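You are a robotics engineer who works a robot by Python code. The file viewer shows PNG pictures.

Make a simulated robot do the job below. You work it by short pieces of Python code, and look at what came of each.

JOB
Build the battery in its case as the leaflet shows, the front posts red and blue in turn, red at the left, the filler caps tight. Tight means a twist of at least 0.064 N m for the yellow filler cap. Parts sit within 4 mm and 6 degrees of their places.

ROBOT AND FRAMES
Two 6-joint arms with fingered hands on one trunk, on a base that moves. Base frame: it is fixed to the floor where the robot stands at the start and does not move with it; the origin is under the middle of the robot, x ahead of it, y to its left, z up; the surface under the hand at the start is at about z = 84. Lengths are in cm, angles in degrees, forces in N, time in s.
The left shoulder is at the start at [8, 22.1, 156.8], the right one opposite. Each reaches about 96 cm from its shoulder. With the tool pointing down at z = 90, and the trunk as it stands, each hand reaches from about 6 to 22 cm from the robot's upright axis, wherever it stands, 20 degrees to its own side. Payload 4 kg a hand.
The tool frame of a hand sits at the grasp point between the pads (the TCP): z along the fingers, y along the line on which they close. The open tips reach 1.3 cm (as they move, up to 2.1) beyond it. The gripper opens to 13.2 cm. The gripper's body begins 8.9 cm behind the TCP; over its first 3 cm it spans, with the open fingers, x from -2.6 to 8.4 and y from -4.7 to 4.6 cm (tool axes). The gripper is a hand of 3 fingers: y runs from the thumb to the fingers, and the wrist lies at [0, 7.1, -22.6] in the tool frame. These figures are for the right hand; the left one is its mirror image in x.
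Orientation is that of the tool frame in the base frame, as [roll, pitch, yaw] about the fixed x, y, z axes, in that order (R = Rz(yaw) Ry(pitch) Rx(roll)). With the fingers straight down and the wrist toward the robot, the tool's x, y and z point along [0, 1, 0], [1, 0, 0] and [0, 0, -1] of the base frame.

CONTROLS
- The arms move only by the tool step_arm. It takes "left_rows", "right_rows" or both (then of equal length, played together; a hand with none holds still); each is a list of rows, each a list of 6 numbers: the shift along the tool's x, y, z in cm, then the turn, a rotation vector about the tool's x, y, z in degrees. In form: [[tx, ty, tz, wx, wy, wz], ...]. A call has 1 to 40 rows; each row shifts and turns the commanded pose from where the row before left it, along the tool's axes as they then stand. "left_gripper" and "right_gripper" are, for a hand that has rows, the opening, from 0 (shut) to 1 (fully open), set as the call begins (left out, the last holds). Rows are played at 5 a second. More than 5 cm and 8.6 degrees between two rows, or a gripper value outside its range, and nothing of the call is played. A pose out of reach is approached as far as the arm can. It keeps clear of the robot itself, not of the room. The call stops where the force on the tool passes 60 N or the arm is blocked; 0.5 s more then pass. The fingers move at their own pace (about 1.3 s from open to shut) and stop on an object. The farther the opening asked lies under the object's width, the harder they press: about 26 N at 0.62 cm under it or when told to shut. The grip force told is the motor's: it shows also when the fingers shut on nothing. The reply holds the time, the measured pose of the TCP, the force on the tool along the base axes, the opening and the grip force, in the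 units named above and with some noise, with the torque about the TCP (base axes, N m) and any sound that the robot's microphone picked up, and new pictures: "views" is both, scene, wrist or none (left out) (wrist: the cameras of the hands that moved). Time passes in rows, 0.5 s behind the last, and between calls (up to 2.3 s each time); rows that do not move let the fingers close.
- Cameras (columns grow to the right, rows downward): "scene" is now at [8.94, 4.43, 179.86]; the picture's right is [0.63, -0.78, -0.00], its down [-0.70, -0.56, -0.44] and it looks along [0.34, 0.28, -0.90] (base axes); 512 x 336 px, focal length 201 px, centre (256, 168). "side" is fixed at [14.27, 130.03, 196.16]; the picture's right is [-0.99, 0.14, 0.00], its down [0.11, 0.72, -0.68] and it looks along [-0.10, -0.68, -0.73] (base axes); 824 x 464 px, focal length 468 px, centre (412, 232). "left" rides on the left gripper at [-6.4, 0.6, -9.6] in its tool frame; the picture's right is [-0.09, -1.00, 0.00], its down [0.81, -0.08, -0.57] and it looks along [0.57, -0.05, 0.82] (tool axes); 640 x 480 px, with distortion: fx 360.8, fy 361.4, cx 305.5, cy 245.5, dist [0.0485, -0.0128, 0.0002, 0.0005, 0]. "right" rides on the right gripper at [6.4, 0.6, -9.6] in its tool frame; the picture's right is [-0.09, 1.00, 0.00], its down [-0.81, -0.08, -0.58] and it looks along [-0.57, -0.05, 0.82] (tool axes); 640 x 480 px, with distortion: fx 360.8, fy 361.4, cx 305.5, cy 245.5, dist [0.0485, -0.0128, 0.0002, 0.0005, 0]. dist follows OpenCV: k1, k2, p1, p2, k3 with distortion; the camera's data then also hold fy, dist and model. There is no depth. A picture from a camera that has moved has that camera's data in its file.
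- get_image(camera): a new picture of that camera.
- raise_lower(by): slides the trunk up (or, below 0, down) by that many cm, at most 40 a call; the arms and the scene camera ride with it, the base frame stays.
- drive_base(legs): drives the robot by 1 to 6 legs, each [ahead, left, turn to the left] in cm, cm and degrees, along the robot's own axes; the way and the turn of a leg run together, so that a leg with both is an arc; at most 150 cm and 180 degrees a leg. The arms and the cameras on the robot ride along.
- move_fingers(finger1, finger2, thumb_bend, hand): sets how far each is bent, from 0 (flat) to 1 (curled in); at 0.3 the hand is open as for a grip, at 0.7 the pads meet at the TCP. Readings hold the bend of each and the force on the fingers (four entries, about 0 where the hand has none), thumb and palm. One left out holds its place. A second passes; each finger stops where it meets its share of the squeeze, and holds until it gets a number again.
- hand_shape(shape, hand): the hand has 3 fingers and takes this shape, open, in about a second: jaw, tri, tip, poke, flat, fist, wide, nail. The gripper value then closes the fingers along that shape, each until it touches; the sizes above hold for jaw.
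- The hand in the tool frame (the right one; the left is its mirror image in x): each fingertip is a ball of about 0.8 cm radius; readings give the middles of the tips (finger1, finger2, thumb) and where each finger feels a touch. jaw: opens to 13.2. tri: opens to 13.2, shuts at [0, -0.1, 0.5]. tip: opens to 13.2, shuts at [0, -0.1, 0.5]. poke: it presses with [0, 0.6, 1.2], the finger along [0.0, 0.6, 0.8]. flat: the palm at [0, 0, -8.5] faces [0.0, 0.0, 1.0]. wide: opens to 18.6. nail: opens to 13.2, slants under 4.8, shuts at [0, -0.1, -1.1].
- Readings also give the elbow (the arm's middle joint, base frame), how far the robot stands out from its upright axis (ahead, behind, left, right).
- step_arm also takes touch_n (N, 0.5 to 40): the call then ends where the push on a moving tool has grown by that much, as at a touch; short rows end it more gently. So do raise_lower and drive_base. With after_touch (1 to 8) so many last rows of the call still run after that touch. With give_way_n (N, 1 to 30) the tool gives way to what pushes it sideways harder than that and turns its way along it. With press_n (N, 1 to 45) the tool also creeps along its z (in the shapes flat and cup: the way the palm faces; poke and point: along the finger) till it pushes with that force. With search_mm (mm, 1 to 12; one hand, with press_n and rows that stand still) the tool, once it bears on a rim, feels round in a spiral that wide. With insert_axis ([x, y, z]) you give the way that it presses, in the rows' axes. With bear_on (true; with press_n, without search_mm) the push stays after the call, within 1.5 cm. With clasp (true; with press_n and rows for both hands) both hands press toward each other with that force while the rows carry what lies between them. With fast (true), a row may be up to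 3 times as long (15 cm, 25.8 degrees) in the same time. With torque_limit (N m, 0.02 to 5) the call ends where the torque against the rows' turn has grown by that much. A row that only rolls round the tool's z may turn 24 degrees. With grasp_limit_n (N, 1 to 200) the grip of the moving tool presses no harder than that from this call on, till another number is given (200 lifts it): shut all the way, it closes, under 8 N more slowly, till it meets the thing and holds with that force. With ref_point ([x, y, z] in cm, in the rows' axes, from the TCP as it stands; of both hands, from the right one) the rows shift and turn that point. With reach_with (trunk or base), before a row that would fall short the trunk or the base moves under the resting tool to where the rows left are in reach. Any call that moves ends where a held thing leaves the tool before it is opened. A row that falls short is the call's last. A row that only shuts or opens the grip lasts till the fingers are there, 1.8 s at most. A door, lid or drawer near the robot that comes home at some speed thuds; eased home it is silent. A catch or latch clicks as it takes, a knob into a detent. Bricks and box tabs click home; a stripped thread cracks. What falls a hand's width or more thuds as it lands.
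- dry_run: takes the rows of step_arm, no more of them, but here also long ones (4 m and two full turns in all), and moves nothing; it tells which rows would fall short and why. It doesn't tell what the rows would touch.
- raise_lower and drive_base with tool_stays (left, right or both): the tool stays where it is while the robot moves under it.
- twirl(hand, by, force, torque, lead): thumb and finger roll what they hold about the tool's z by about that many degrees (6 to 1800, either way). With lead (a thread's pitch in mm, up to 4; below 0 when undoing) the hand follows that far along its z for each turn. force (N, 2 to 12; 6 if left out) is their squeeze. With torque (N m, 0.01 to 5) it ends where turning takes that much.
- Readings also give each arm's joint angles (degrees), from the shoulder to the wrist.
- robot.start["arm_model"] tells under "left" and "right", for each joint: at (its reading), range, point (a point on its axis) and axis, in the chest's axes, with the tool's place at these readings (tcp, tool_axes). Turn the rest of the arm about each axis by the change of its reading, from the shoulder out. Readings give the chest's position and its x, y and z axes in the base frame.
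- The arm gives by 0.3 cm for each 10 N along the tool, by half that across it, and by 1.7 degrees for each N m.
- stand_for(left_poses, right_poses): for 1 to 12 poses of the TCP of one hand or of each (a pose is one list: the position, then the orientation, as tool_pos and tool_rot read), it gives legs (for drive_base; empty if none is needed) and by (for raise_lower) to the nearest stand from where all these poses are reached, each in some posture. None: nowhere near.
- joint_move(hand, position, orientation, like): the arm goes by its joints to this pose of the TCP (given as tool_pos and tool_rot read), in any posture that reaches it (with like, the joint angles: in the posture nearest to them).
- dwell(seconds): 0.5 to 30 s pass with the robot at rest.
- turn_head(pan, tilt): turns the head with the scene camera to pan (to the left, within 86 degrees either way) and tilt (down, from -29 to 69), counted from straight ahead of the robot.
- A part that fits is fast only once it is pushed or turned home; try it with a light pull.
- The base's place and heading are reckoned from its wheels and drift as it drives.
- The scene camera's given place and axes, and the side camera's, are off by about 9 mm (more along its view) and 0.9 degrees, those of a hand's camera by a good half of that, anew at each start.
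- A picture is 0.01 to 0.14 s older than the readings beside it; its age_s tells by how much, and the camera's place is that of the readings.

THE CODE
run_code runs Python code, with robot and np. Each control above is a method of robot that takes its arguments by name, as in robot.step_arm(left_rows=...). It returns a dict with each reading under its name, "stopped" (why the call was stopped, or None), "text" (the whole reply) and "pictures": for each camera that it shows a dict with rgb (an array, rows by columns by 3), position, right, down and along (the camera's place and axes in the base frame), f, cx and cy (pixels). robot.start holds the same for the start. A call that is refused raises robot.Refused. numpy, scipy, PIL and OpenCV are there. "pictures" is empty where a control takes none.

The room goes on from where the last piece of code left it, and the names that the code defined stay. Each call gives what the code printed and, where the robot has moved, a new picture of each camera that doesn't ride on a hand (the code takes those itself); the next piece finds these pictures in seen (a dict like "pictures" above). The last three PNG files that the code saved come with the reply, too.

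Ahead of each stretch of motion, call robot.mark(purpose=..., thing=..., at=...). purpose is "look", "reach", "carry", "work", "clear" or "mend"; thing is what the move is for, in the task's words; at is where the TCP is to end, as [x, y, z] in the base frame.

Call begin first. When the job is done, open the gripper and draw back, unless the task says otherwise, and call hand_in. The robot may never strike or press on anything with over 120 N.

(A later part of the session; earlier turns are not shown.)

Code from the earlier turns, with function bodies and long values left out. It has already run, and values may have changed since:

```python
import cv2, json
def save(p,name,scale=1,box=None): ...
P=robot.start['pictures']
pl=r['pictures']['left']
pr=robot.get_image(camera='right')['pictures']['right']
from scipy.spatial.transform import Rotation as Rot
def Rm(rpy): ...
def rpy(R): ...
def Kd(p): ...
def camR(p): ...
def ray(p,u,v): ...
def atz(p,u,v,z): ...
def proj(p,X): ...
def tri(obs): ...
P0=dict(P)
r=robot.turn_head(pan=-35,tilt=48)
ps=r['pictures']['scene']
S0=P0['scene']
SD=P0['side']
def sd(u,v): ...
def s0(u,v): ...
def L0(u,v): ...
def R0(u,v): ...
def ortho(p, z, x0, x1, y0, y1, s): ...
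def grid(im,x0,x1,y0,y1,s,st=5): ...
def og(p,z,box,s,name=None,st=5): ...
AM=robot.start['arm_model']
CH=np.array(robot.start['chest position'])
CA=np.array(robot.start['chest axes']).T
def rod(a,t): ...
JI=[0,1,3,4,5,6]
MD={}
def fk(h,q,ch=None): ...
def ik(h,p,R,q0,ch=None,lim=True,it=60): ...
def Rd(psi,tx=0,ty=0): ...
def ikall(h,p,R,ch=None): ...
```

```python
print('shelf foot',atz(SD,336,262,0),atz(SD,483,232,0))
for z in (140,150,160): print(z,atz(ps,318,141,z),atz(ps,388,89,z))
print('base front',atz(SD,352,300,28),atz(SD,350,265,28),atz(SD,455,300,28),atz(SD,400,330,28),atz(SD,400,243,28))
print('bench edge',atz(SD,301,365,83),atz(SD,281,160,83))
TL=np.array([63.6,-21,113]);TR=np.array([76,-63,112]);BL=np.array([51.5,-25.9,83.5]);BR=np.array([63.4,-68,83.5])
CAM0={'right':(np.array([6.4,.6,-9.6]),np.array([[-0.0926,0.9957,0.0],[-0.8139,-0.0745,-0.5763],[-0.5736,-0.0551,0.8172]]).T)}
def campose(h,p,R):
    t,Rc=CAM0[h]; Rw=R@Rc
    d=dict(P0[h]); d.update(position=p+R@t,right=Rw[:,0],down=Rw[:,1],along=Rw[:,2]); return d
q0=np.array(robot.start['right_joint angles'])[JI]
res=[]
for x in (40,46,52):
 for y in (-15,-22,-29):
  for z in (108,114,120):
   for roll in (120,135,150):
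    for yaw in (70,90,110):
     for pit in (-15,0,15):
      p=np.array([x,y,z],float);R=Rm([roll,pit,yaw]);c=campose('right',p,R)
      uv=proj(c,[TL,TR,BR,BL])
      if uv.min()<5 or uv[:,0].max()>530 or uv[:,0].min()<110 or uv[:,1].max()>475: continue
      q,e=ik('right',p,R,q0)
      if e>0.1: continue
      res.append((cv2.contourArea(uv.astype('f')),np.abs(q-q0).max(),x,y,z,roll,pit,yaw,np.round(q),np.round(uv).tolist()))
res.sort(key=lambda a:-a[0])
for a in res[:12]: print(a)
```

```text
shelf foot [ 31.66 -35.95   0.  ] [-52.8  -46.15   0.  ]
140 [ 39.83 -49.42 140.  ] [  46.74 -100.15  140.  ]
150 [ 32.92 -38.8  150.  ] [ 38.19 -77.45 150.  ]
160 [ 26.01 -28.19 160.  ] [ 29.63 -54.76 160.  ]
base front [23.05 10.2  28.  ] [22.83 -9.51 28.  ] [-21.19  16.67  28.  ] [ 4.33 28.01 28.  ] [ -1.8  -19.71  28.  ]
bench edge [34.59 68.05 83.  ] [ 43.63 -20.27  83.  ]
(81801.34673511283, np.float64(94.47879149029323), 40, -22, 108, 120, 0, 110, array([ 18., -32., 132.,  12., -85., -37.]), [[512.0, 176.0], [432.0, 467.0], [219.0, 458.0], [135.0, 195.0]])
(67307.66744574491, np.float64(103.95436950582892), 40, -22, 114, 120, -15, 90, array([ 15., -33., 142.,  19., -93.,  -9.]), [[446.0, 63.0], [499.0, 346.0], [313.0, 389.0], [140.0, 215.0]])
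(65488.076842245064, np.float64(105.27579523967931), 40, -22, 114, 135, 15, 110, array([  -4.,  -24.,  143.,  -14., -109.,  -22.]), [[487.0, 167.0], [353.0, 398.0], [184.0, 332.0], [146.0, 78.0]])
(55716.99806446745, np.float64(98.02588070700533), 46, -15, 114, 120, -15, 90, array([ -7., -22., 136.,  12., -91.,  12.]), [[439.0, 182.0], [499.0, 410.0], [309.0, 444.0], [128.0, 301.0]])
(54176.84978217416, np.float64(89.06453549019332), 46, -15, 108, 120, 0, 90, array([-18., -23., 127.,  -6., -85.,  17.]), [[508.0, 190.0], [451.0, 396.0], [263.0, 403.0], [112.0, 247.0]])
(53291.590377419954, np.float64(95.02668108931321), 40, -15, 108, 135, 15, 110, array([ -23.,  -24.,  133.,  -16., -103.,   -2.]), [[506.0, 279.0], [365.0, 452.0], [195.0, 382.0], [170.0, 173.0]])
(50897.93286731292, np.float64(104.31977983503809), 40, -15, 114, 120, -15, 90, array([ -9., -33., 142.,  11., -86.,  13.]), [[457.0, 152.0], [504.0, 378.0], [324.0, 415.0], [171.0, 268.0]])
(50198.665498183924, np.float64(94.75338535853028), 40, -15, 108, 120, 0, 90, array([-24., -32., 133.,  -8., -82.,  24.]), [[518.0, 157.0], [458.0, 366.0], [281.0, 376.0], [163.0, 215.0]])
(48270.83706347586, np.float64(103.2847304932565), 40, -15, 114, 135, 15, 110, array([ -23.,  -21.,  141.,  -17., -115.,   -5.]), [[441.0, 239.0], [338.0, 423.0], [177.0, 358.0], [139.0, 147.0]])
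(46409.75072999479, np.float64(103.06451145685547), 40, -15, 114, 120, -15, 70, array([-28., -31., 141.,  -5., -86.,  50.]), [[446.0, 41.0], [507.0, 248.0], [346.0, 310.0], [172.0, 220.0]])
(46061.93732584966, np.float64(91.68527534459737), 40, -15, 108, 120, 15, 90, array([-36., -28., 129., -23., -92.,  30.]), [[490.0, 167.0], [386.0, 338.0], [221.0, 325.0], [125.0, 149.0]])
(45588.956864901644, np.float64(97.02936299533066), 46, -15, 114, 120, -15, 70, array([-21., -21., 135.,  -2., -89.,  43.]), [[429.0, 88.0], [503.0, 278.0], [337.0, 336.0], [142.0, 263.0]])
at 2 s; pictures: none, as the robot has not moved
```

```python
def ikb(h,p,psi,ch,tx=0,ty=0):
    # both j7 branches, wrist not flipped
    sh=ch[:2]+np.array([7.4,22 if h=='left' else -22]); az=np.degrees(np.arctan2(p[1]-sh[1],p[0]-sh[0]))
    rel=(psi-az-90+180)%360-180
    s=1 if h=='left' else -1
    q,e=ik(h,np.array(p,float),Rd(psi,tx,ty),[s*az,20,70,s*35*np.sin(np.radians(rel)),-80,np.clip(s*rel,-170,170)],ch,lim=False,it=30)
    rg=MD[h]['rg']; mar=np.minimum(q-rg[:,0],rg[:,1]-q).min()
    return q,(mar if e<0.1 else -99),rel
U=np.array([np.cos(np.radians(6.5)),np.sin(np.radians(6.5))]);W=np.array([-U[1],U[0]])
CC=np.array([49.3,33.7]); cell=lambda i: CC+W*3.9*(3.5-i)
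packs={'P1':((57.1,6.8),5),'P2':((50.2,17.3),4),'P3':((60.3,25.7),-84),'P4':((69,30.7),101),'P5':((48,50),10),'P6':((73.5,64.5),96)}
def evalpack(nm,i,base,dz):
    c,d=packs[nm];dt=186.5 if i%2 else 6.5;out=[]
    ch=CH+[base[0],base[1],dz]
    for h in ('left','right'):
        for off in (0,180):
            ms=[];rs=[]
            for p,psi in [((*c,94.5),d+off),((*c,111.5),d+off),((*cell(i),111.5),dt+off),((*cell(i),97.5),dt+off)]:
                q,m,rel=ikb(h,p,psi,ch);ms.append(m);rs.append(rel)
            if abs(rs[1]-rs[2])>180: continue
            if min(ms)>-6: out.append((h[0],off,np.round(ms).astype(int).tolist()))
    return out
for base in [(0,15),(-5,25),(0,25),(0,33),(-5,33),(0,42),(-5,50)]:
  for dz in (2,-5):
    print(base,dz)
    for nm,i in [('P6',1),('P4',3),('P3',5),('P5',2),('P2',4),('P1',6)]:
        print('   ',nm,i,evalpack(nm,i,base,dz))
```

```text
(0, 15) 2
    P6 1 []
    P4 3 [('l', 180, [21, 11, -6, 11])]
    P3 5 []
    P5 2 [('l', 0, [25, 4, -3, 14]), ('l', 180, [16, -5, 1, 18])]
    P2 4 [('l', 180, [40, 18, 7, 25]), ('r', 0, [40, 17, 28, 47])]
    P1 6 [('l', 180, [49, 29, 14, 32]), ('r', 0, [32, 11, 22, 40])]
(0, 15) -5
    P6 1 []
    P4 3 []
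    P3 5 []
    P5 2 []
    P2 4 [('l', 180, [31, 9, -1, 16]), ('r', 0, [30, 9, 20, 37])]
    P1 6 [('l', 180, [42, 21, 5, 23]), ('r', 0, [23, 3, 13, 31])]
(-5, 25) 2
    P6 1 []
    P4 3 []
    P3 5 [('r', 0, [20, 10, -5, 14])]
    P5 2 [('l', 180, [26, 4, 11, 28])]
    P2 4 [('l', 180, [51, 27, 17, 35]), ('r', 0, [32, 11, 21, 39]), ('r', 180, [18, -4, -6, 15])]
    P1 6 [('r', 0, [30, 7, 15, 32]), ('r', 180, [30, 7, -4, 14])]
(-5, 25) -5
    P6 1 []
    P4 3 []
    P3 5 []
    P5 2 [('l', 180, [17, -3, 2, 19]), ('r', 0, [35, 28, 19, 37])]
    P2 4 [('l', 180, [40, 19, 9, 26]), ('r', 0, [23, 3, 13, 30])]
    P1 6 [('l', 180, [19, 34, 15, 32]), ('r', 0, [19, -1, 7, 23])]
(0, 25) 2
    P6 1 []
    P4 3 []
    P3 5 []
    P5 2 [('l', 180, [23, 2, 9, 27]), ('r', 0, [30, 34, 26, 45])]
    P2 4 [('l', 180, [49, 26, 16, 34]), ('r', 0, [31, 9, 20, 38])]
    P1 6 [('l', 180, [14, 38, 22, 40]), ('r', 0, [25, 3, 13, 31])]
(0, 25) -5
    P6 1 []
    P4 3 []
    P3 5 []
    P5 2 [('r', 0, [48, 26, 18, 35])]
    P2 4 [('l', 180, [39, 17, 7, 25]), ('r', 0, [21, 1, 11, 29])]
    P1 6 [('l', 180, [48, 30, 13, 31]), ('r', 0, [15, -4, 5, 22])]
(0, 33) 2
    P6 1 []
    P4 3 []
    P3 5 []
    P5 2 [('l', 180, [30, 9, 16, 34]), ('r', 0, [50, 26, 19, 37])]
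    P2 4 [('l', 180, [54, 32, 22, 41]), ('r', 0, [23, 2, 13, 31])]
    P1 6 [('r', 0, [20, -2, 7, 24]), ('r', 180, [30, 9, -5, 12])]
(0, 33) -5
    P6 1 []
    P4 3 []
    P3 5 []
    P5 2 [('l', 180, [21, 0, 7, 25]), ('r', 0, [40, 18, 11, 28])]
    P2 4 [('l', 180, [46, 23, 13, 31]), ('r', 0, [14, -5, 5, 22])]
    P1 6 []
(-5, 33) 2
    P6 1 []
    P4 3 []
    P3 5 [('r', 0, [6, 2, -3, 14])]
    P5 2 [('l', 180, [32, 10, 17, 35]), ('r', 0, [37, 28, 20, 39])]
    P2 4 [('l', 180, [40, 34, 23, 42]), ('r', 0, [26, 4, 14, 32]), ('r', 180, [22, 0, -5, 13])]
    P1 6 [('r', 0, [26, 2, 8, 26]), ('r', 180, [35, 12, -2, 16])]
(-5, 33) -5
    P6 1 []
    P4 3 []
    P3 5 []
    P5 2 [('l', 180, [23, 2, 8, 26]), ('r', 0, [41, 20, 12, 29])]
    P2 4 [('l', 180, [48, 26, 15, 32]), ('r', 0, [16, -3, 6, 23])]
    P1 6 [('r', 0, [15, -5, 1, 17])]
(0, 42) 2
    P6 1 []
    P4 3 []
    P3 5 []
    P5 2 [('l', 180, [39, 16, 23, 42]), ('r', 0, [41, 19, 12, 29])]
    P2 4 [('l', 180, [29, 35, 29, 48]), ('r', 0, [16, -5, 5, 23]), ('r', 180, [25, 4, -5, 12])]
    P1 6 [('r', 180, [37, 15, 0, 17])]
(0, 42) -5
    P6 1 []
    P4 3 []
    P3 5 []
    P5 2 [('l', 180, [29, 7, 14, 32]), ('r', 0, [31, 10, 4, 21])]
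    P2 4 [('l', 180, [43, 30, 20, 38])]
    P1 6 []
(-5, 50) 2
    P6 1 []
    P4 3 []
    P3 5 []
    P5 2 [('l', 180, [46, 23, 30, 50]), ('r', 0, [35, 13, 6, 24]), ('r', 180, [18, -5, -2, 15])]
    P2 4 [('r', 180, [34, 12, 3, 20])]
    P1 6 [('r', 180, [42, 24, 9, 26])]
(-5, 50) -5
    P6 1 []
    P4 3 [('r', 180, [5, 1, -4, 12])]
    P3 5 []
    P5 2 [('l', 180, [37, 15, 21, 39]), ('r', 0, [25, 5, -1, 15])]
    P2 4 [('r', 180, [24, 4, -5, 11])]
    P1 6 [('r', 180, [37, 16, 1, 17])]
at 2 s; pictures: none, as the robot has not moved
```

```python
import time
def seed(h,p,psi,ch,br):
    sh=ch[:2]+np.array([7.4,22 if h=='left' else -22]); az=np.degrees(np.arctan2(p[1]-sh[1],p[0]-sh[0]))
    rel=(psi-az-90+180)%360-180
    if br>0 and rel<-90: rel+=360
    if br<0 and rel>90: rel-=360
    s=1 if h=='left' else -1
    return np.array([s*az,20,70,s*35*np.sin(np.radians(rel)),-80,s*rel]),rel
def margin(h,q):
    rg=MD[h]['rg']; return np.minimum(q-rg[:,0],rg[:,1]-q).min()
def chain(h,poses,ch,br):
    q,rel=seed(h,poses[0][0],poses[0][1],ch,br);ms=[];last=None
    for p,psi,tx,ty in poses:
        if last is not None and abs(psi-last)>40:
            q=q.copy(); q[5]+= (1 if h=='left' else -1)*(psi-last)*0.8
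        q,e=ik(h,np.array(p,float),Rd(psi,tx,ty),q,ch,lim=False,it=25); last=psi
        ms.append(margin(h,q) if e<0.1 else -99)
        if ms[-1]<-8: break
    return ms
def evalpack2(nm,i,base,dz,tys=(-30,-15,0,15,30),txs=(0,)):
    c,d=packs[nm];dt=186.5 if i%2 else 6.5;out=[]
    rot=(dt-d+180)%360-180
    ch=CH+[base[0],base[1],dz]
    for h in ('left','right'):
        for off in (0,180):
          for br in (1,-1):
            best=None
            for ty in tys:
              for tx in txs:
                a=d+off;b=a+rot
                ms=chain(h,[((*c,94.5),a,tx,ty),((*c,100),a,tx,ty),((*cell(i),110),b,tx,ty),((*cell(i),97.5),b,tx,ty)],ch,br)
                if min(ms)>0 and (best is None or min(ms)>best[0]): best=(int(min(ms)),h[0],off,br,tx,ty)
            if best: out.append(best)
    return out
t0=time.time()
for base in [(0,0),(-5,10),(0,20),(0,30),(0,40),(3,50)]:
    print(base)
    for nm,i in [('P6',1),('P4',1),('P4',3),('P3',3),('P3',5)]:
        print('   ',nm,i,evalpack2(nm,i,base,2))
print(time.time()-t0)
```

```text
(0, 0)
    P6 1 []
    P4 1 [(5, 'l', 180, -1, 0, -15)]
    P4 3 [(0, 'l', 180, -1, 0, -15)]
    P3 3 []
    P3 5 []
(-5, 10)
    P6 1 []
    P4 1 []
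    P4 3 []
    P3 3 []
    P3 5 []
(0, 20)
    P6 1 []
    P4 1 [(7, 'l', 180, -1, 0, 15)]
    P4 3 [(0, 'l', 180, -1, 0, 15)]
    P3 3 [(0, 'r', 0, 1, 0, -30)]
    P3 5 [(0, 'r', 0, 1, 0, -30)]
(0, 30)
    P6 1 []
    P4 1 [(7, 'l', 180, -1, 0, 30)]
    P4 3 [(1, 'l', 180, -1, 0, 30)]
    P3 3 []
    P3 5 [(0, 'r', 0, 1, 0, -15)]
(0, 40)
    P6 1 []
    P4 1 [(6, 'r', 180, -1, 0, -30)]
    P4 3 []
    P3 3 []
    P3 5 []
(3, 50)
    P6 1 []
    P4 1 [(3, 'r', 180, -1, 0, 0)]
    P4 3 [(2, 'r', 180, -1, 0, 0)]
    P3 3 []
    P3 5 []
10.990447759628296
at 2 s; pictures: none, as the robot has not moved
```

```python
from scipy.spatial.transform import Slerp
from scipy.ndimage import gaussian_filter1d
ST=dict(robot.start); ST.update({k:v for k,v in r.items()})
def upd(r):
    for k,v in r.items():
        if k not in('pictures',): ST[k]=v
    return r
def pose(h): return np.array(ST[h+'_tool_pos'],float),Rm(ST[h+'_tool_rot'])
def qnow(h): return np.array(ST[h+'_joint angles'],float)[JI]
def chest():
    global CA
    CA=np.array(ST['chest axes']).T; return np.array(ST['chest position'],float)
def dense_lin(wps,blend=2.0):
    # wps: list of (p,R); straight legs with rounded corners
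    ps=[wps[0][0]];qs=[Rot.from_matrix(wps[0][1]).as_quat()]
    for (a,A),(b,B) in zip(wps[:-1],wps[1:]):
        a=np.array(a,float);b=np.array(b,float)
        w=Rot.from_matrix(A.T@B).as_rotvec(); n=max(2,int(max(np.linalg.norm(b-a),np.degrees(np.linalg.norm(w))*0.55)/0.1))
        s=np.arange(1,n+1)/n
        ps+=list(a+(b-a)*s[:,None]); Q=(Rot.from_matrix(A)*Rot.from_rotvec(s[:,None]*w)).as_quat()
        for q in Q: qs.append(q if q@qs[-1]>0 else -q)
    X=np.hstack([np.array(ps,float),np.array(qs)])
    if blend>0 and len(wps)>2:
        sg=blend/0.1/2; k=min(int(4*sg),len(X)-1)
        Y=np.vstack([2*X[0]-X[k:0:-1],X,2*X[-1]-X[-2:-k-2:-1]]); X2=gaussian_filter1d(Y,sg,axis=0,mode='nearest')[k:k+len(X)]; X2[0]=X[0];X2[-1]=X[-1];X=X2
    return X[:,:3],Rot.from_quat(X[:,3:])
def joint_wps(h,a,b,qa,qb,n=8):
    ch=chest(); ea=a[0]-fk(h,qa,ch)[0]; eb=b[0]-fk(h,qb,ch)[0]; out=[]
    for s in np.arange(1,n)/n:
        p,R,_,_=fk(h,qa+(qb-qa)*s,ch); out.append((p+ea*(1-s)+eb*s,R))
    return out+[b]
def cost(D,v,w):
    Pp,Rr=D; d=np.maximum(np.linalg.norm(np.diff(Pp,axis=0),axis=1)/v,np.degrees((Rr[:-1].inv()*Rr[1:]).magnitude())/w)
    return np.r_[0,np.cumsum(d+1e-9)]
def prof(n):
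    v=np.ones(n)
    if n>=3: v[0]=0.55;v[-1]=0.45
    if n>=6: v[0]=0.4;v[1]=0.8;v[-1]=0.3;v[-2]=0.7
    return np.cumsum(v)/v.sum(),v.sum()
def nrows(D,v,w):
    c=cost(D,v,w)[-1];n=1
    while prof(n)[1]<c:n+=1
    return n
def sample(D,n,v,w):
    c=cost(D,v,w); s=np.minimum(prof(n)[0]*c[-1],c[-1]); Pp,Rr=D
    return [(np.array([np.interp(t,c,Pp[:,k]) for k in range(3)]),R) for t,R in zip(s,Slerp(c,Rr)(s).as_matrix())]
def torows(start,S):
    p,R=start;rows=[]
    for p2,R2 in S:
        rows.append([float(x) for x in np.r_[R.T@(p2-p),Rot.from_matrix(R.T@R2).as_rotvec(degrees=True)]]);p,R=p2,R2
    return rows
def handpts(h,op):
    s=1 if h=='right' else -1; y=op/2+0.8; k=max(4.0,0.6*y+2.6)
    return np.array([[1.2,y,.5,.8],[-1.2,y,.5,.8],[0,-y,.4,.8],[1.4,k,-4,1.1],[-1.4,k,-4,1.1],[0,-k,-4,1.1],[s*6.6,.6,-10.5,2.2],[0,0,-11.5,4.6],[0,7.1,-22.6,6],[0,3,-17,5]])
WALL=[87.3,0.113]
def check(h,S,op=13.2,q=None,ch=None,show=False):
    q=qnow(h) if q is None else q; ch=chest() if ch is None else ch;H=handpts(h,op);o=[]
    for p,R in S:
        q2,e=ik(h,p+np.array([-.3,-.1,.25]),R,q,ch,lim=False);X=p+H[:,:3]@R.T
        o.append([margin(h,q2) if e<.1 else -99,np.abs(q2-q).max(),(X[:,2]-H[:,3]).min(),((WALL[0]-WALL[1]*X[:,1]-X[:,0])*.994-H[:,3]).min()]);q=q2
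        if show: print(np.round(p,1),np.round(rpy(R)),np.round(q),np.round(o[-1],1))
    o=np.array(o); return dict(margin=round(o[:,0].min(),1),dq=round(o[:,1].max(),1),zmin=round(o[:,2].min(),1),wall=round(o[:,3].min(),1),q=np.round(q))
def plan(paths,v=4.0,w=8.0,blend=2.5,n=None):
    D={h:dense_lin([pose(h)]+[(np.array(p,float),R) for p,R in wp],blend) for h,wp in paths.items()}
    n=n or max(nrows(d,v,w) for d in D.values())
    return {h:sample(d,n,v,w) for h,d in D.items()}
def brief(r,hs=('left','right')):
    if r.get('stopped'): print('STOPPED:',r['stopped'])
    for h in hs:
        print(h,'pos',ST[h+'_tool_pos'],'rot',ST[h+'_tool_rot'],'F',ST[h+'_wrist_force'],'M',ST[h+'_moment'],'w',ST[h+'_width'],'g',ST[h+'_grip_force'],'q',np.round(qnow(h)))
    for k in r:
        if 'sound' in k or 'heard' in k: print(k,r[k])
def play(S,grip={},a=0,b=None,quiet=False,**kw):
    n=len(next(iter(S.values())));b=n if b is None else b
    for i in range(a,b,40):
        args={h+'_rows':torows(pose(h),s[i:min(b,i+40)]) for h,s in S.items()}
        for h,g in grip.items(): args[h+'_gripper']=float(g)
        r=upd(robot.step_arm(**args,**kw))
        if r['stopped']:break
    if not quiet: brief(r,list(S))
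    return r
IM=[]
def snap(h,tag=''):
    p=robot.get_image(camera=h)['pictures'][h]; p=dict(p); p['h']=h;p['tag']=tag;p['stand']=STAND;p['tcp']=pose(h);p['tips']=np.array(ST[h+'_fingertips']);p['id']=len(IM)
    p['raw']=(np.array(p['position']),camR(p)); IM.append(p); return p
STAND=0
for h,p in (('left',pl),('right',pr)):
    p.update(h=h,tag='start',stand=0,tcp=(np.array(robot.start[h+'_tool_pos']),Rm(robot.start[h+'_tool_rot'])),tips=np.array(robot.start[h+'_fingertips']),id=len(IM),raw=(np.array(p['position']),camR(p))); IM.append(p)
    print(h,p['tcp'][1].T@(p['position']-p['tcp'][0]),(p['tcp'][1].T@camR(p)).T.round(4).tolist())
chest()
def opm(h,nm,i,off,br,b1,dz1,b2,dz2,ty=0):
    c,d=packs[nm];dt=186.5 if i%2 else 6.5;rot=(dt-d+180)%360-180;a=d+off;b=a+rot
    m1=chain(h,[((*c,94.5),a,0,ty),((*c,100),a,0,ty)],CH+[*b1,dz1],br)
    m2=chain(h,[((*cell(i),110),b,0,ty),((*cell(i),97.5),b,0,ty)],CH+[*b2,dz2],br)
    return np.round(m1+m2).astype(int).tolist()
for B in [(0,50),(0,54),(-3,52),(-3,56),(-6,54)]:
  for dz in (2,-4,-10):
    print(B,dz,'P4>3',opm('right','P4',3,180,-1,B,dz,B,2),'P4>1',opm('right','P4',1,180,-1,B,dz,B,2),'P6',opm('left','P6',1,180,-1,B,dz,B,2))
for C in [(-8,30),(-11,30),(-11,33),(-14,30),(-14,33),(-11,26)]:
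    print(C,'P6>1',opm('left','P6',1,180,-1,(0,52),-4,C,2),'P3>5',opm('right','P3',5,0,1,C,-4,C,2),'P5>2',opm('left','P5',2,180,1,C,2,C,2),'P2>4',opm('right','P2',4,0,-1,C,2,C,2),'P1>6',opm('right','P1',6,0,-1,C,-4,C,2))
```

```text
left [-6.42  0.73 -9.67] [[-0.0937, -0.9955, 0.0012], [0.8144, -0.0773, -0.5751], [0.5727, -0.053, 0.8181]]
right [ 6.36  0.59 -9.7 ] [[-0.0926, 0.9957, 0.0004], [-0.8139, -0.0755, -0.5762], [-0.5736, -0.0537, 0.8173]]
(0, 50) 2 P4>3 [7, 4, 4, 19] P4>1 [7, 4, 10, 26] P6 [-99, -16]
(0, 50) -4 P4>3 [4, 3, 4, 19] P4>1 [4, 3, 10, 26] P6 [12, 9, -16]
(0, 50) -10 P4>3 [3, 2, 4, 19] P4>1 [3, 2, 10, 26] P6 [9, 7, -16]
(0, 54) 2 P4>3 [13, 10, 0, 15] P4>1 [13, 10, 7, 22] P6 [-99, -16]
(0, 54) -4 P4>3 [10, 8, 0, 15] P4>1 [10, 8, 7, 22] P6 [18, 14, -16]
(0, 54) -10 P4>3 [7, 6, 0, 15] P4>1 [7, 6, 7, 22] P6 [14, 11, -16]
(-3, 52) 2 P4>3 [12, 8, 3, 18] P4>1 [12, 8, 9, 24] P6 [-99, -13]
(-3, 52) -4 P4>3 [8, 6, 3, 18] P4>1 [8, 6, 9, 24] P6 [19, 13, -13]
(-3, 52) -10 P4>3 [6, 4, 3, 18] P4>1 [6, 4, 9, 24] P6 [12, 10, -13]
(-3, 56) 2 P4>3 [19, 13, 0, 15] P4>1 [19, 13, 6, 21] P6 [-99, -11]
(-3, 56) -4 P4>3 [13, 10, 0, 15] P4>1 [13, 10, 6, 21] P6 [-99, -11]
(-3, 56) -10 P4>3 [10, 8, 0, 15] P4>1 [10, 8, 6, 21] P6 [18, 14, -11]
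(-6, 54) 2 P4>3 [-99, 3, 18] P4>1 [-99, 8, 24] P6 [-99, -8]
(-6, 54) -4 P4>3 [12, 9, 3, 18] P4>1 [12, 9, 8, 24] P6 [-99, -8]
(-6, 54) -10 P4>3 [9, 7, 3, 18] P4>1 [9, 7, 8, 24] P6 [15, 13, -8]
(-8, 30) P6>1 [15, 12, -4, 12] P3>5 [8, 6, 0, 18] P5>2 [31, 24, 17, 33] P2>4 [30, 22, 20, 36] P1>6 [21, 13, 14, 30]
(-11, 30) P6>1 [15, 12, -2, 15] P3>5 [8, 5, 4, 23] P5>2 [33, 25, 19, 35] P2>4 [33, 24, 21, 38] P1>6 [27, 17, 16, 32]
(-11, 33) P6>1 [15, 12, -3, 14] P3>5 [3, 2, 4, 22] P5>2 [35, 27, 21, 37] P2>4 [31, 22, 19, 35] P1>6 [27, 16, 13, 30]
(-14, 30) P6>1 [15, 12, 1, 19] P3>5 [9, 5, 8, -99] P5>2 [36, 28, 21, 37] P2>4 [35, 27, 23, 35] P1>6 [-99, 18, 36]
(-14, 33) P6>1 [15, 12, 0, 19] P3>5 [4, 2, 8, 24] P5>2 [38, 30, 23, 40] P2>4 [35, 25, 21, 39] P1>6 [-99, 16, 33]
(-11, 26) P6>1 [15, 12, 0, 16] P3>5 [14, 10, 4, 17] P5>2 [31, 23, 16, 32] P2>4 [36, 27, 25, 42] P1>6 [28, 19, 19, 36]
at 2 s; pictures: none, as the robot has not moved
```

```python
def solve(h,p,R,q0,ch=None):
    q,e=ik(h,np.array(p,float)+[-.3,-.1,.25],R,q0,chest() if ch is None else ch,lim=False); 
    if e>0.1: print('no ik',h,p)
    return q
pL,RL=pose('left');pR,RR=pose('right')
a=(pL+[-1,0,6],Rm([146,0,88])); qa=solve('left',*a,qnow('left'))
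b=(np.array([62,15,113.]),Rd(-76)); qb=solve('left',*b,[-5,15,90,-15,-80,-155]); print(qa,qb)
wl=[a]+joint_wps('left',a,b,qa,qb)
a=(pR+[-1,-1.5,6],Rm([165,0,90])); qa=solve('right',*a,qnow('right'))
b=(np.array([47,-15,110.]),Rm([123,-8,92])); qb=solve('right',*b,[-15,-20,130,0,-85,15]); print(qa,qb)
wr=[a]+joint_wps('right',a,b,qa,qb,4)
S=plan({'left':wl,'right':wr})
print(len(S['left']))
print(check('left',S['left'],show=True)); print(check('right',S['right'],show=True))
print(proj(campose('right',*b),[TL,TR,BR,BL]))
d=robot.dry_run(left_rows=torows(pose('left'),S['left']),right_rows=torows(pose('right'),S['right'])); print(d['text'])
```

```text
[   0.17   31.41   74.64   -0.25 -112.05   -2.24] [ -10.75   19.16   99.74  -15.77  -81.91 -158.26]
[ -25.88   25.52   77.2    12.96 -124.78   31.2 ] [ -9.41 -20.27 130.05   5.41 -91.79   9.63]
25
[ 72.5  22.1 105.2] [150.   0.  89.] [   0.   35.   61.    0. -107.   -1.] [  8.2   5.  100.3   4.7]
[ 72.   22.1 108.2] [147.   0.  88.] [   0.   32.   71.   -0. -111.   -2.] [  4.5   9.3 103.1   5.3]
[ 71.9  21.  109.9] [145.  -0.  82.] [  -0.   31.   76.   -1. -111.   -8.] [  3.9   6.3 104.5   5.8]
[ 72.   19.6 110.3] [143.  -1.  74.] [  -1.   30.   77.   -2. -110.  -15.] [  5.3   7.2 104.7   6. ]
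[ 72.1  18.2 110.7] [141.  -2.  67.] [  -1.   30.   78.   -2. -108.  -23.] [  6.8   7.2 104.9   6.4]
[ 71.9  17.  111. ] [140.  -3.  59.] [  -2.   29.   79.   -3. -107.  -30.] [  8.1   7.2 105.1   7.2]
[ 71.6  15.8 111.3] [139.  -5.  52.] [  -2.   29.   80.   -4. -105.  -37.] [  9.6   7.2 105.4   8.2]
[ 71.2  14.6 111.6] [139.  -7.  44.] [  -3.   28.   81.   -5. -104.  -44.] [ 11.    7.2 105.6   9.4]
[ 70.6  13.7 111.8] [139.  -9.  37.] [  -3.   27.   83.   -5. -103.  -51.] [ 12.3   7.2 105.9  10.8]
[ 70.   12.7 112. ] [140. -11.  29.] [  -4.   27.   84.   -6. -101.  -58.] [ 13.8   7.1 106.2  12.3]
[ 69.3  12.  112.1] [141. -13.  22.] [  -4.   26.   85.   -7. -100.  -66.] [ 15.1   7.2 106.4  13.9]
[ 68.5  11.4 112.2] [143. -15.  14.] [ -5.  26.  86.  -7. -98. -73.] [ 16.5   7.2 106.7  15.6]
[ 67.8  10.9 112.2] [145. -17.   6.] [ -5.  25.  87.  -8. -97. -80.] [ 17.9   7.1 107.   16.1]
[ 67.   10.7 112.2] [148. -18.  -2.] [ -6.  25.  88.  -9. -96. -87.] [ 19.3   7.2 107.3  16.1]
[ 66.2  10.5 112.2] [151. -19. -10.] [ -6.  24.  89. -10. -94. -94.] [ 20.7   7.1 107.6  16.1]
[ 65.4  10.5 112.2] [154. -19. -18.] [  -7.   24.   91.  -10.  -93. -101.] [ 22.1   7.1 108.   16.1]
[ 64.7  10.7 112.1] [158. -19. -26.] [  -7.   23.   92.  -11.  -92. -108.] [ 23.4   7.2 108.3  16. ]
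[ 64.   11.  112.1] [161. -18. -34.] [  -8.   23.   93.  -12.  -90. -116.] [ 24.8   7.1 108.7  16. ]
[ 63.4  11.4 112.1] [165. -16. -42.] [  -8.   22.   94.  -12.  -89. -123.] [ 26.2   7.1 109.1  15.9]
[ 63.   12.  112.2] [169. -14. -49.] [  -9.   22.   95.  -13.  -87. -130.] [ 27.5   7.1 109.6  15.7]
[ 62.5  12.6 112.2] [172. -11. -57.] [  -9.   21.   96.  -14.  -86. -137.] [ 28.9   7.1 110.   15.7]
[ 62.3  13.4 112.4] [175.  -8. -63.] [ -10.   20.   97.  -15.  -85. -144.] [ 28.    7.1 110.6  15.5]
[ 62.2  14.2 112.7] [178.  -4. -70.] [ -10.   20.   98.  -15.  -83. -151.] [ 20.9   7.1 111.2  15.4]
[ 62.   14.8 112.9] [179.  -1. -74.] [ -11.   19.   99.  -16.  -82. -156.] [ 15.9   5.  111.6  15.3]
[ 62.  15. 113.] [-180.    0.  -76.] [ -11.   19.  100.  -16.  -82. -158.] [ 13.7   2.1 111.7  15.3]
{'margin': np.float64(3.9), 'dq': np.float64(9.3), 'zmin': np.float64(100.3), 'wall': np.float64(4.7), 'q': array([ -11.,   19.,  100.,  -16.,  -82., -158.])}
[56.6  2.9 98.9] [179.   0.  90.] [ -24.   40.   41.   17. -117.   27.] [-2.1  4.  97.6 17.5]
[56.5  2.7 99.8] [177.   0.  90.] [ -25.   37.   49.   17. -119.   28.] [-4.4  7.7 98.2 18.5]
[ 56.3   2.4 100.8] [174.   0.  90.] [ -25.   34.   57.   16. -121.   29.] [-6.3  7.8 98.9 19.7]
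[ 56.1   2.1 101.9] [172.   0.  90.] [ -25.   31.   64.   15. -123.   30.] [-7.7  6.6 99.6 21. ]
[ 56.    1.9 102.9] [169.   0.  90.] [ -25.   29.   69.   14. -124.   31.] [ -8.7   5.8 100.3  22.3]
[ 55.8   1.5 103.8] [166.  -0.  90.] [ -26.   26.   75.   14. -124.   31.] [ -9.2   5.2 100.8  23. ]
[ 55.6   0.8 104.1] [164.  -1.  90.] [ -25.   24.   79.   13. -124.   30.] [ -8.7   4.4 100.8  23.3]
[ 55.4  -0.1 103.8] [161.  -2.  90.] [ -24.   21.   83.   12. -122.   29.] [ -7.1   3.7 100.2  23.7]
[ 55.2  -1.1 103.3] [159.  -3.  89.] [ -23.   18.   86.   12. -120.   28.] [-5.2  3.2 99.5 24.1]
[ 55.   -2.2 102.9] [157.  -4.  89.] [ -22.   16.   89.   11. -118.   27.] [-3.   3.1 98.8 24.5]
[ 54.7  -3.2 102.7] [154.  -5.  89.] [ -21.   13.   92.   11. -116.   25.] [-1.   3.2 98.3 25.1]
[ 54.3  -4.3 102.7] [152.  -6.  89.] [ -20.   10.   96.   10. -114.   24.] [ 0.9  3.4 98.  25.7]
[ 53.8  -5.3 102.7] [149.  -6.  89.] [ -19.    7.   99.   10. -112.   23.] [ 2.9  3.2 97.8 26.4]
[ 53.4  -6.4 102.9] [147.  -7.  90.] [ -18.    4.  102.    9. -110.   21.] [ 5.   3.1 97.7 27.2]
[ 52.8  -7.4 103.2] [144.  -8.  90.] [ -17.    2.  105.    9. -108.   20.] [ 7.1  3.2 97.7 28. ]
[ 52.2  -8.5 103.7] [141.  -8.  90.] [ -17.   -1.  108.    8. -106.   19.] [ 9.   3.3 98.  28.9]
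[ 51.6  -9.5 104.3] [139.  -8.  90.] [ -16.   -4.  112.    8. -104.   18.] [10.9  3.2 98.3 29.9]
[ 50.9 -10.4 104.9] [136.  -9.  91.] [ -15.   -7.  115.    7. -102.   16.] [13.   3.  98.7 30.8]
[ 50.3 -11.3 105.6] [134.  -9.  91.] [ -14.   -9.  117.    7. -100.   15.] [14.9  2.9 99.2 31.8]
[ 49.6 -12.1 106.4] [131.  -9.  91.] [-13. -11. 120.   7. -99.  14.] [16.5  2.8 99.9 32.7]
[ 49.  -12.8 107.3] [129.  -8.  91.] [-12. -14. 123.   6. -97.  13.] [ 18.    2.6 100.6  33.7]
[ 48.3 -13.6 108.2] [127.  -8.  92.] [-11. -16. 125.   6. -95.  12.] [ 19.6   2.5 101.3  34.6]
[ 47.7 -14.3 109.1] [125.  -8.  92.] [-10. -18. 128.   6. -94.  11.] [ 19.2   2.4 102.1  35.5]
[ 47.2 -14.8 109.7] [124.  -8.  92.] [-10. -20. 129.   5. -92.  10.] [ 17.6   1.6 102.6  36.2]
[ 47. -15. 110.] [123.  -8.  92.] [ -9. -20. 130.   5. -92.  10.] [ 17.    0.7 102.8  36.5]
{'margin': np.float64(-9.2), 'dq': np.float64(7.8), 'zmin': np.float64(97.6), 'wall': np.float64(17.5), 'q': array([ -9., -20., 130.,   5., -92.,  10.])}
[[499.97 200.65]
 [491.56 433.66]
 [290.66 440.89]
 [126.77 279.78]]
right hand would fall short: row 1, 2, 3, 4, 5, 6, 7, 8, 9, 10, 11, 12, 13, 14, 15, 16, 17, 18, 19, 20, 21, 22, 23, 24 (row 1: joint 5 at its end (1 is at the shoulder); short by 0.5 cm and 1.0 degrees; another posture of the arm reaches the last pose; with reach_with the robot looks for a place from which the rows are in reach)
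left fingertips at the last pose, as now bent (base frame): [[54.4, 14.3, 112.6], [55.0, 12.0, 112.6], [69.1, 16.8, 112.7]]
right fingertips at the last pose, as now bent (base frame): [[51.2, -14.6, 116.2], [51.3, -17.0, 115.9], [43.0, -14.3, 103.7]]
at 2 s; pictures: scene, side
```

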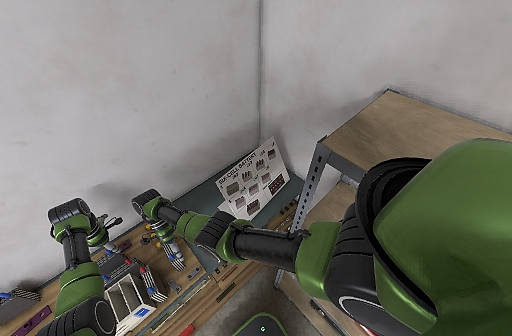

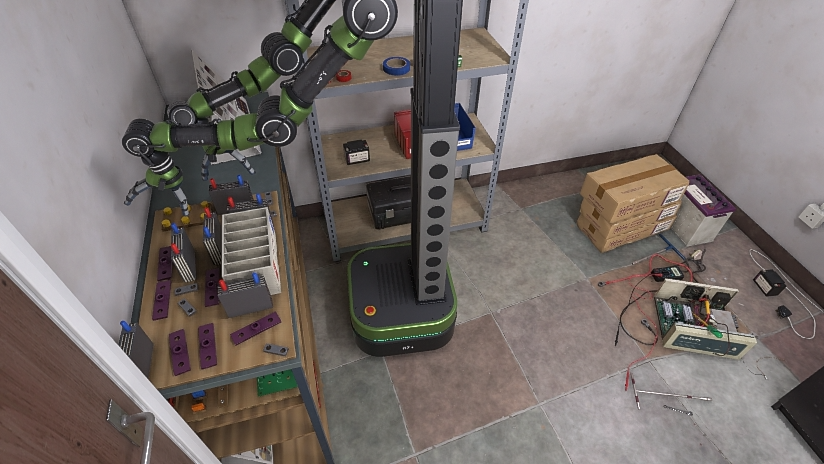

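```python
b=(np.array([47,-15,110.]),Rm([123,-8,92])); qb=solve('right',*b,[-15,-20,130,0,-85,15])
qa=qnow('right')
wr=joint_wps('right',pose('right'),b,qa,qb,6)
S=plan({'left':wl,'right':wr})
print(check('right',S['right']))
H=handpts('right',13.2)
for p,R in S['right'][::3]: print(np.round(p,1),np.round(p+H[[0,2]][:,:3]@R.T,1).tolist())
d=robot.dry_run(left_rows=torows(pose('left'),S['left']),right_rows=torows(pose('right'),S['right'])); print(d['text'])
```

```text
{'margin': np.float64(-0.4), 'dq': np.float64(4.7), 'zmin': np.float64(91.8), 'wall': np.float64(17.4), 'q': array([ -9., -20., 130.,   5., -92.,  10.])}
[56.8  2.7 98.2] [[64.2, 3.9, 97.9], [49.4, 2.7, 97.7]]
[57.3  0.5 96.3] [[64.7, 1.6, 97.0], [50.1, 0.7, 94.8]]
[57.2 -2.1 95.5] [[64.4, -1.2, 97.3], [50.2, -1.8, 93.0]]
[56.2 -4.9 96.1] [[63.1, -4.2, 98.9], [49.7, -4.4, 92.6]]
[54.5 -7.8 98.1] [[60.9, -7.2, 102.0], [48.6, -7.2, 93.7]]
[ 52.5 -10.3 101. ] [[58.3, -9.7, 105.7], [47.2, -9.5, 95.9]]
[ 50.4 -12.3 104.2] [[55.7, -11.8, 109.5], [45.7, -11.5, 98.5]]
[ 48.4 -13.9 107.7] [[53.2, -13.4, 113.4], [44.2, -13.2, 101.6]]
[ 47. -15. 110.] [[51.4, -14.5, 116.0], [43.3, -14.2, 103.6]]
every row is in reach
left fingertips at the last pose, as now bent (base frame): [[54.4, 14.3, 112.6], [55.0, 12.0, 112.6], [69.1, 16.8, 112.7]]
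right fingertips at the last pose, as now bent (base frame): [[51.2, -14.6, 116.2], [51.3, -17.0, 115.9], [43.0, -14.3, 103.7]]
at 2 s; pictures: scene, side
```

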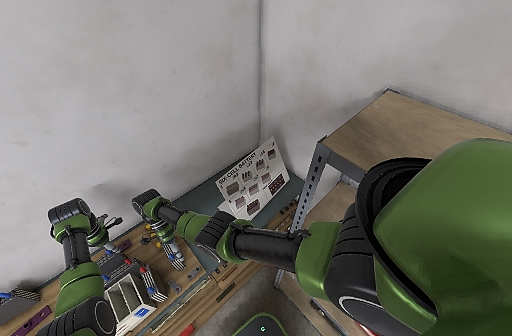

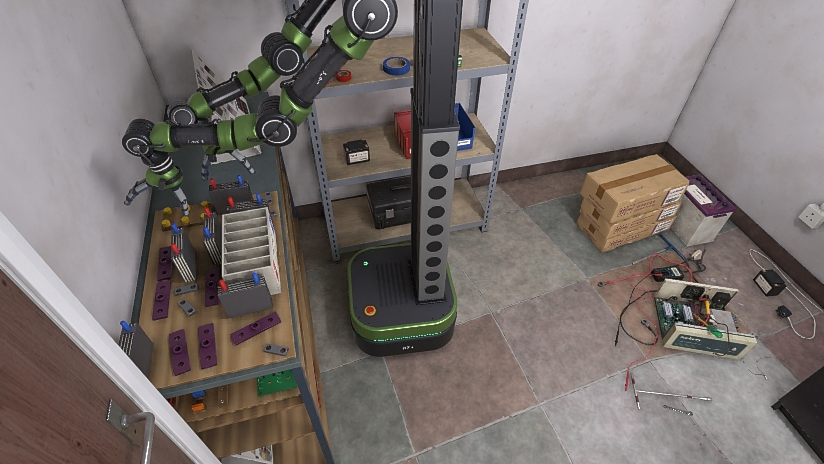

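```python
robot.mark(purpose='look',thing='leaflet and parts on the bench',at=[47,-15,110])
play(S,b=12); snap('left','m1a'); snap('right','m1a')
play(S,a=12); snap('left','m1b'); snap('right','leaflet')
save(IM[2],'a.png',2); save(IM[4],'b.png',2); save(IM[5],'c.png',2)
```

```text
left pos [68.37, 11.54, 112.39] rot [142.7, -15.3, 14.1] F [-0.1, 0.8, 0.4] M [0.03, -0.02, -0.02] w 13.19 g 0.0 q [ -5.  25.  87.  -8. -98. -73.]
right pos [55.06, -6.73, 97.51] rot [148.9, -8.0, 89.9] F [-0.7, -0.2, -0.4] M [-0.01, 0.0, -0.02] w 13.21 g 0.1 q [ -16.    7.   90.   10. -103.   18.]
left pos [62.05, 14.88, 112.89] rot [179.7, 0.0, -76.0] F [-0.2, -0.7, 0.6] M [-0.01, -0.02, 0.01] w 13.19 g 0.1 q [ -11.   19.   99.  -16.  -82. -158.]
right pos [46.77, -15.36, 109.86] rot [123.1, -8.4, 92.2] F [0.5, 0.1, 0.2] M [-0.01, 0.0, -0.01] w 13.21 g 0.0 q [ -9. -20. 130.   6. -91.   9.]
at 9 s; pictures: scene, side, a.png, b.png, c.png
```

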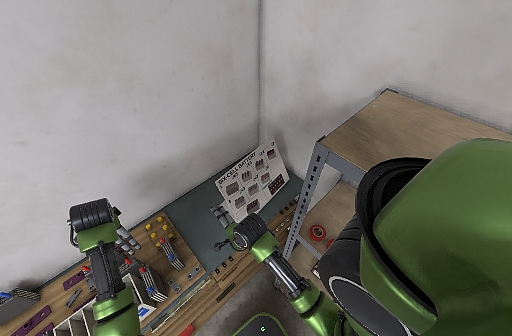

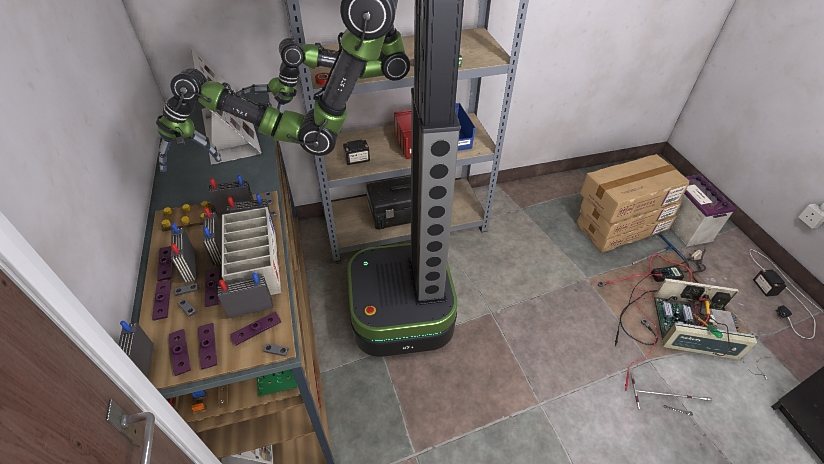

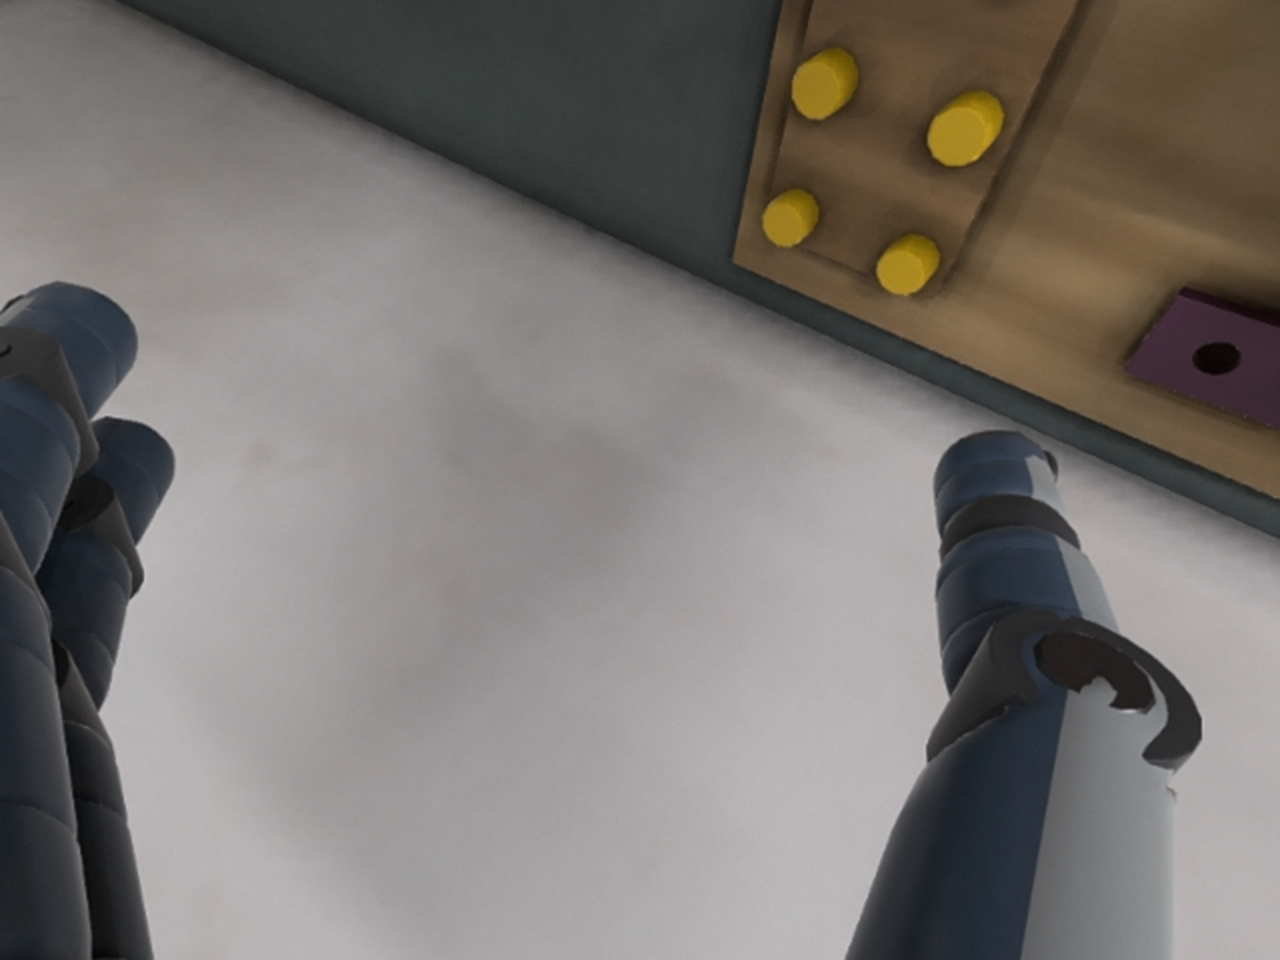

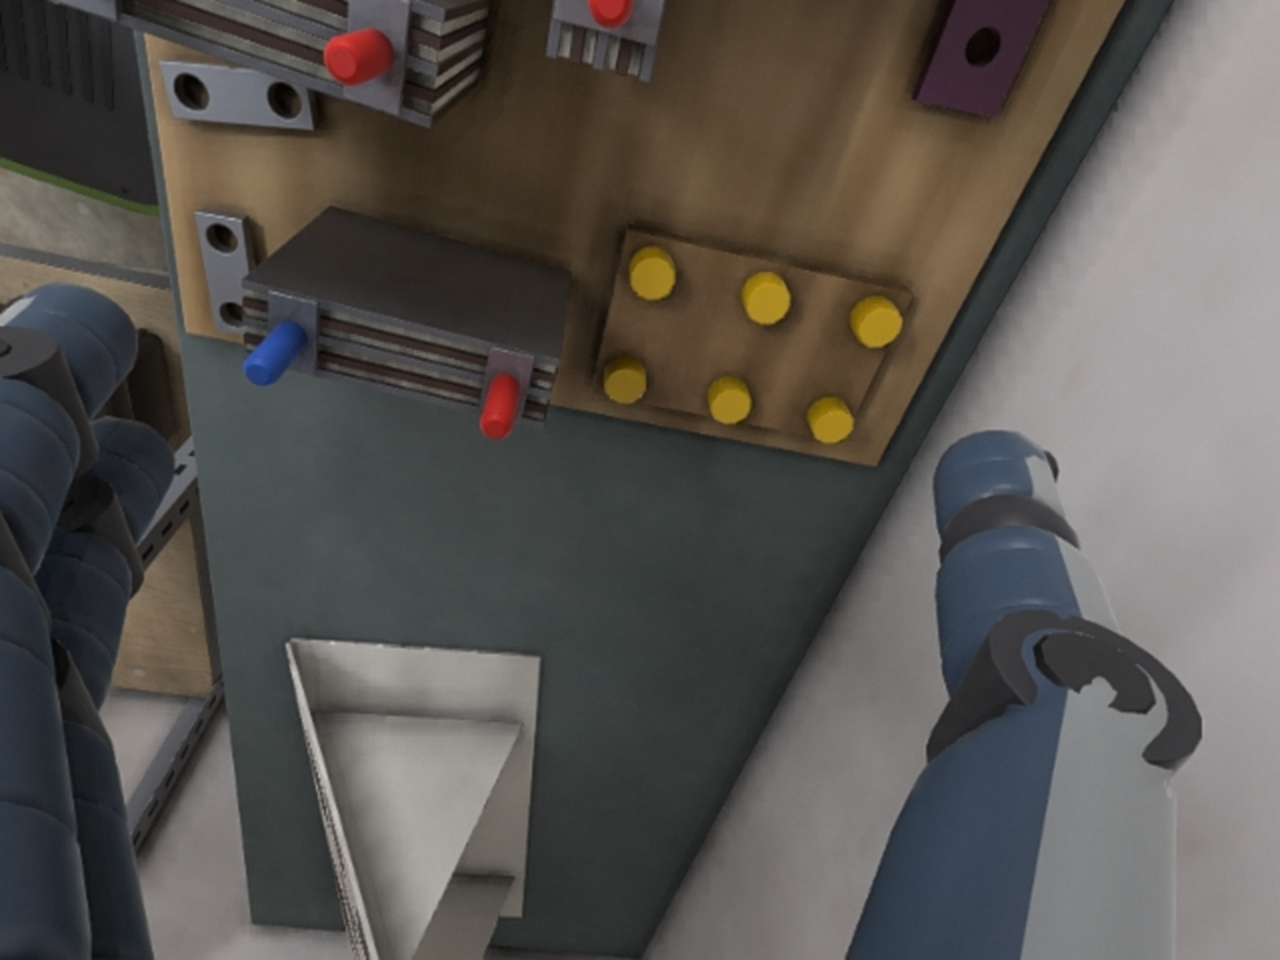

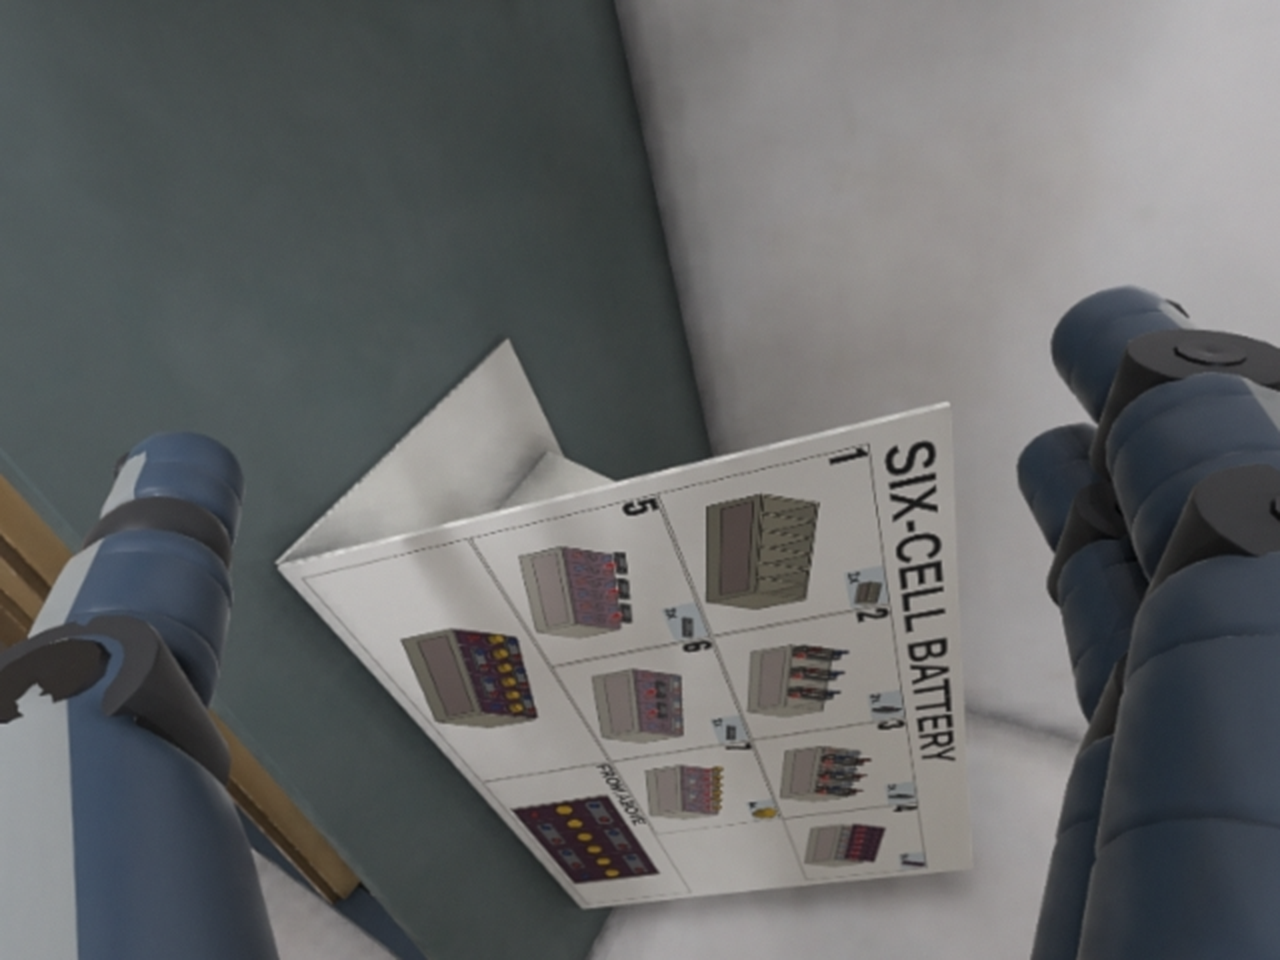

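```python
acc=np.mean([robot.get_image(camera='right')['pictures']['right']['rgb'].astype('f') for _ in range(6)],0)
src=np.array([[947,405],[972,868],[583,908],[281,566]],'f')/2
Wd,Ht=1760,1280
Hm=cv2.getPerspectiveTransform(src,np.array([[0,0],[Wd,0],[Wd,Ht],[0,Ht]],'f'))
im=np.clip(cv2.warpPerspective(acc,Hm,(Wd,Ht),flags=cv2.INTER_LANCZOS4)*1.35,0,255).astype('uint8')
save(im,'a.png',0.85)
```

```text
at 9 s; pictures: a.png
```

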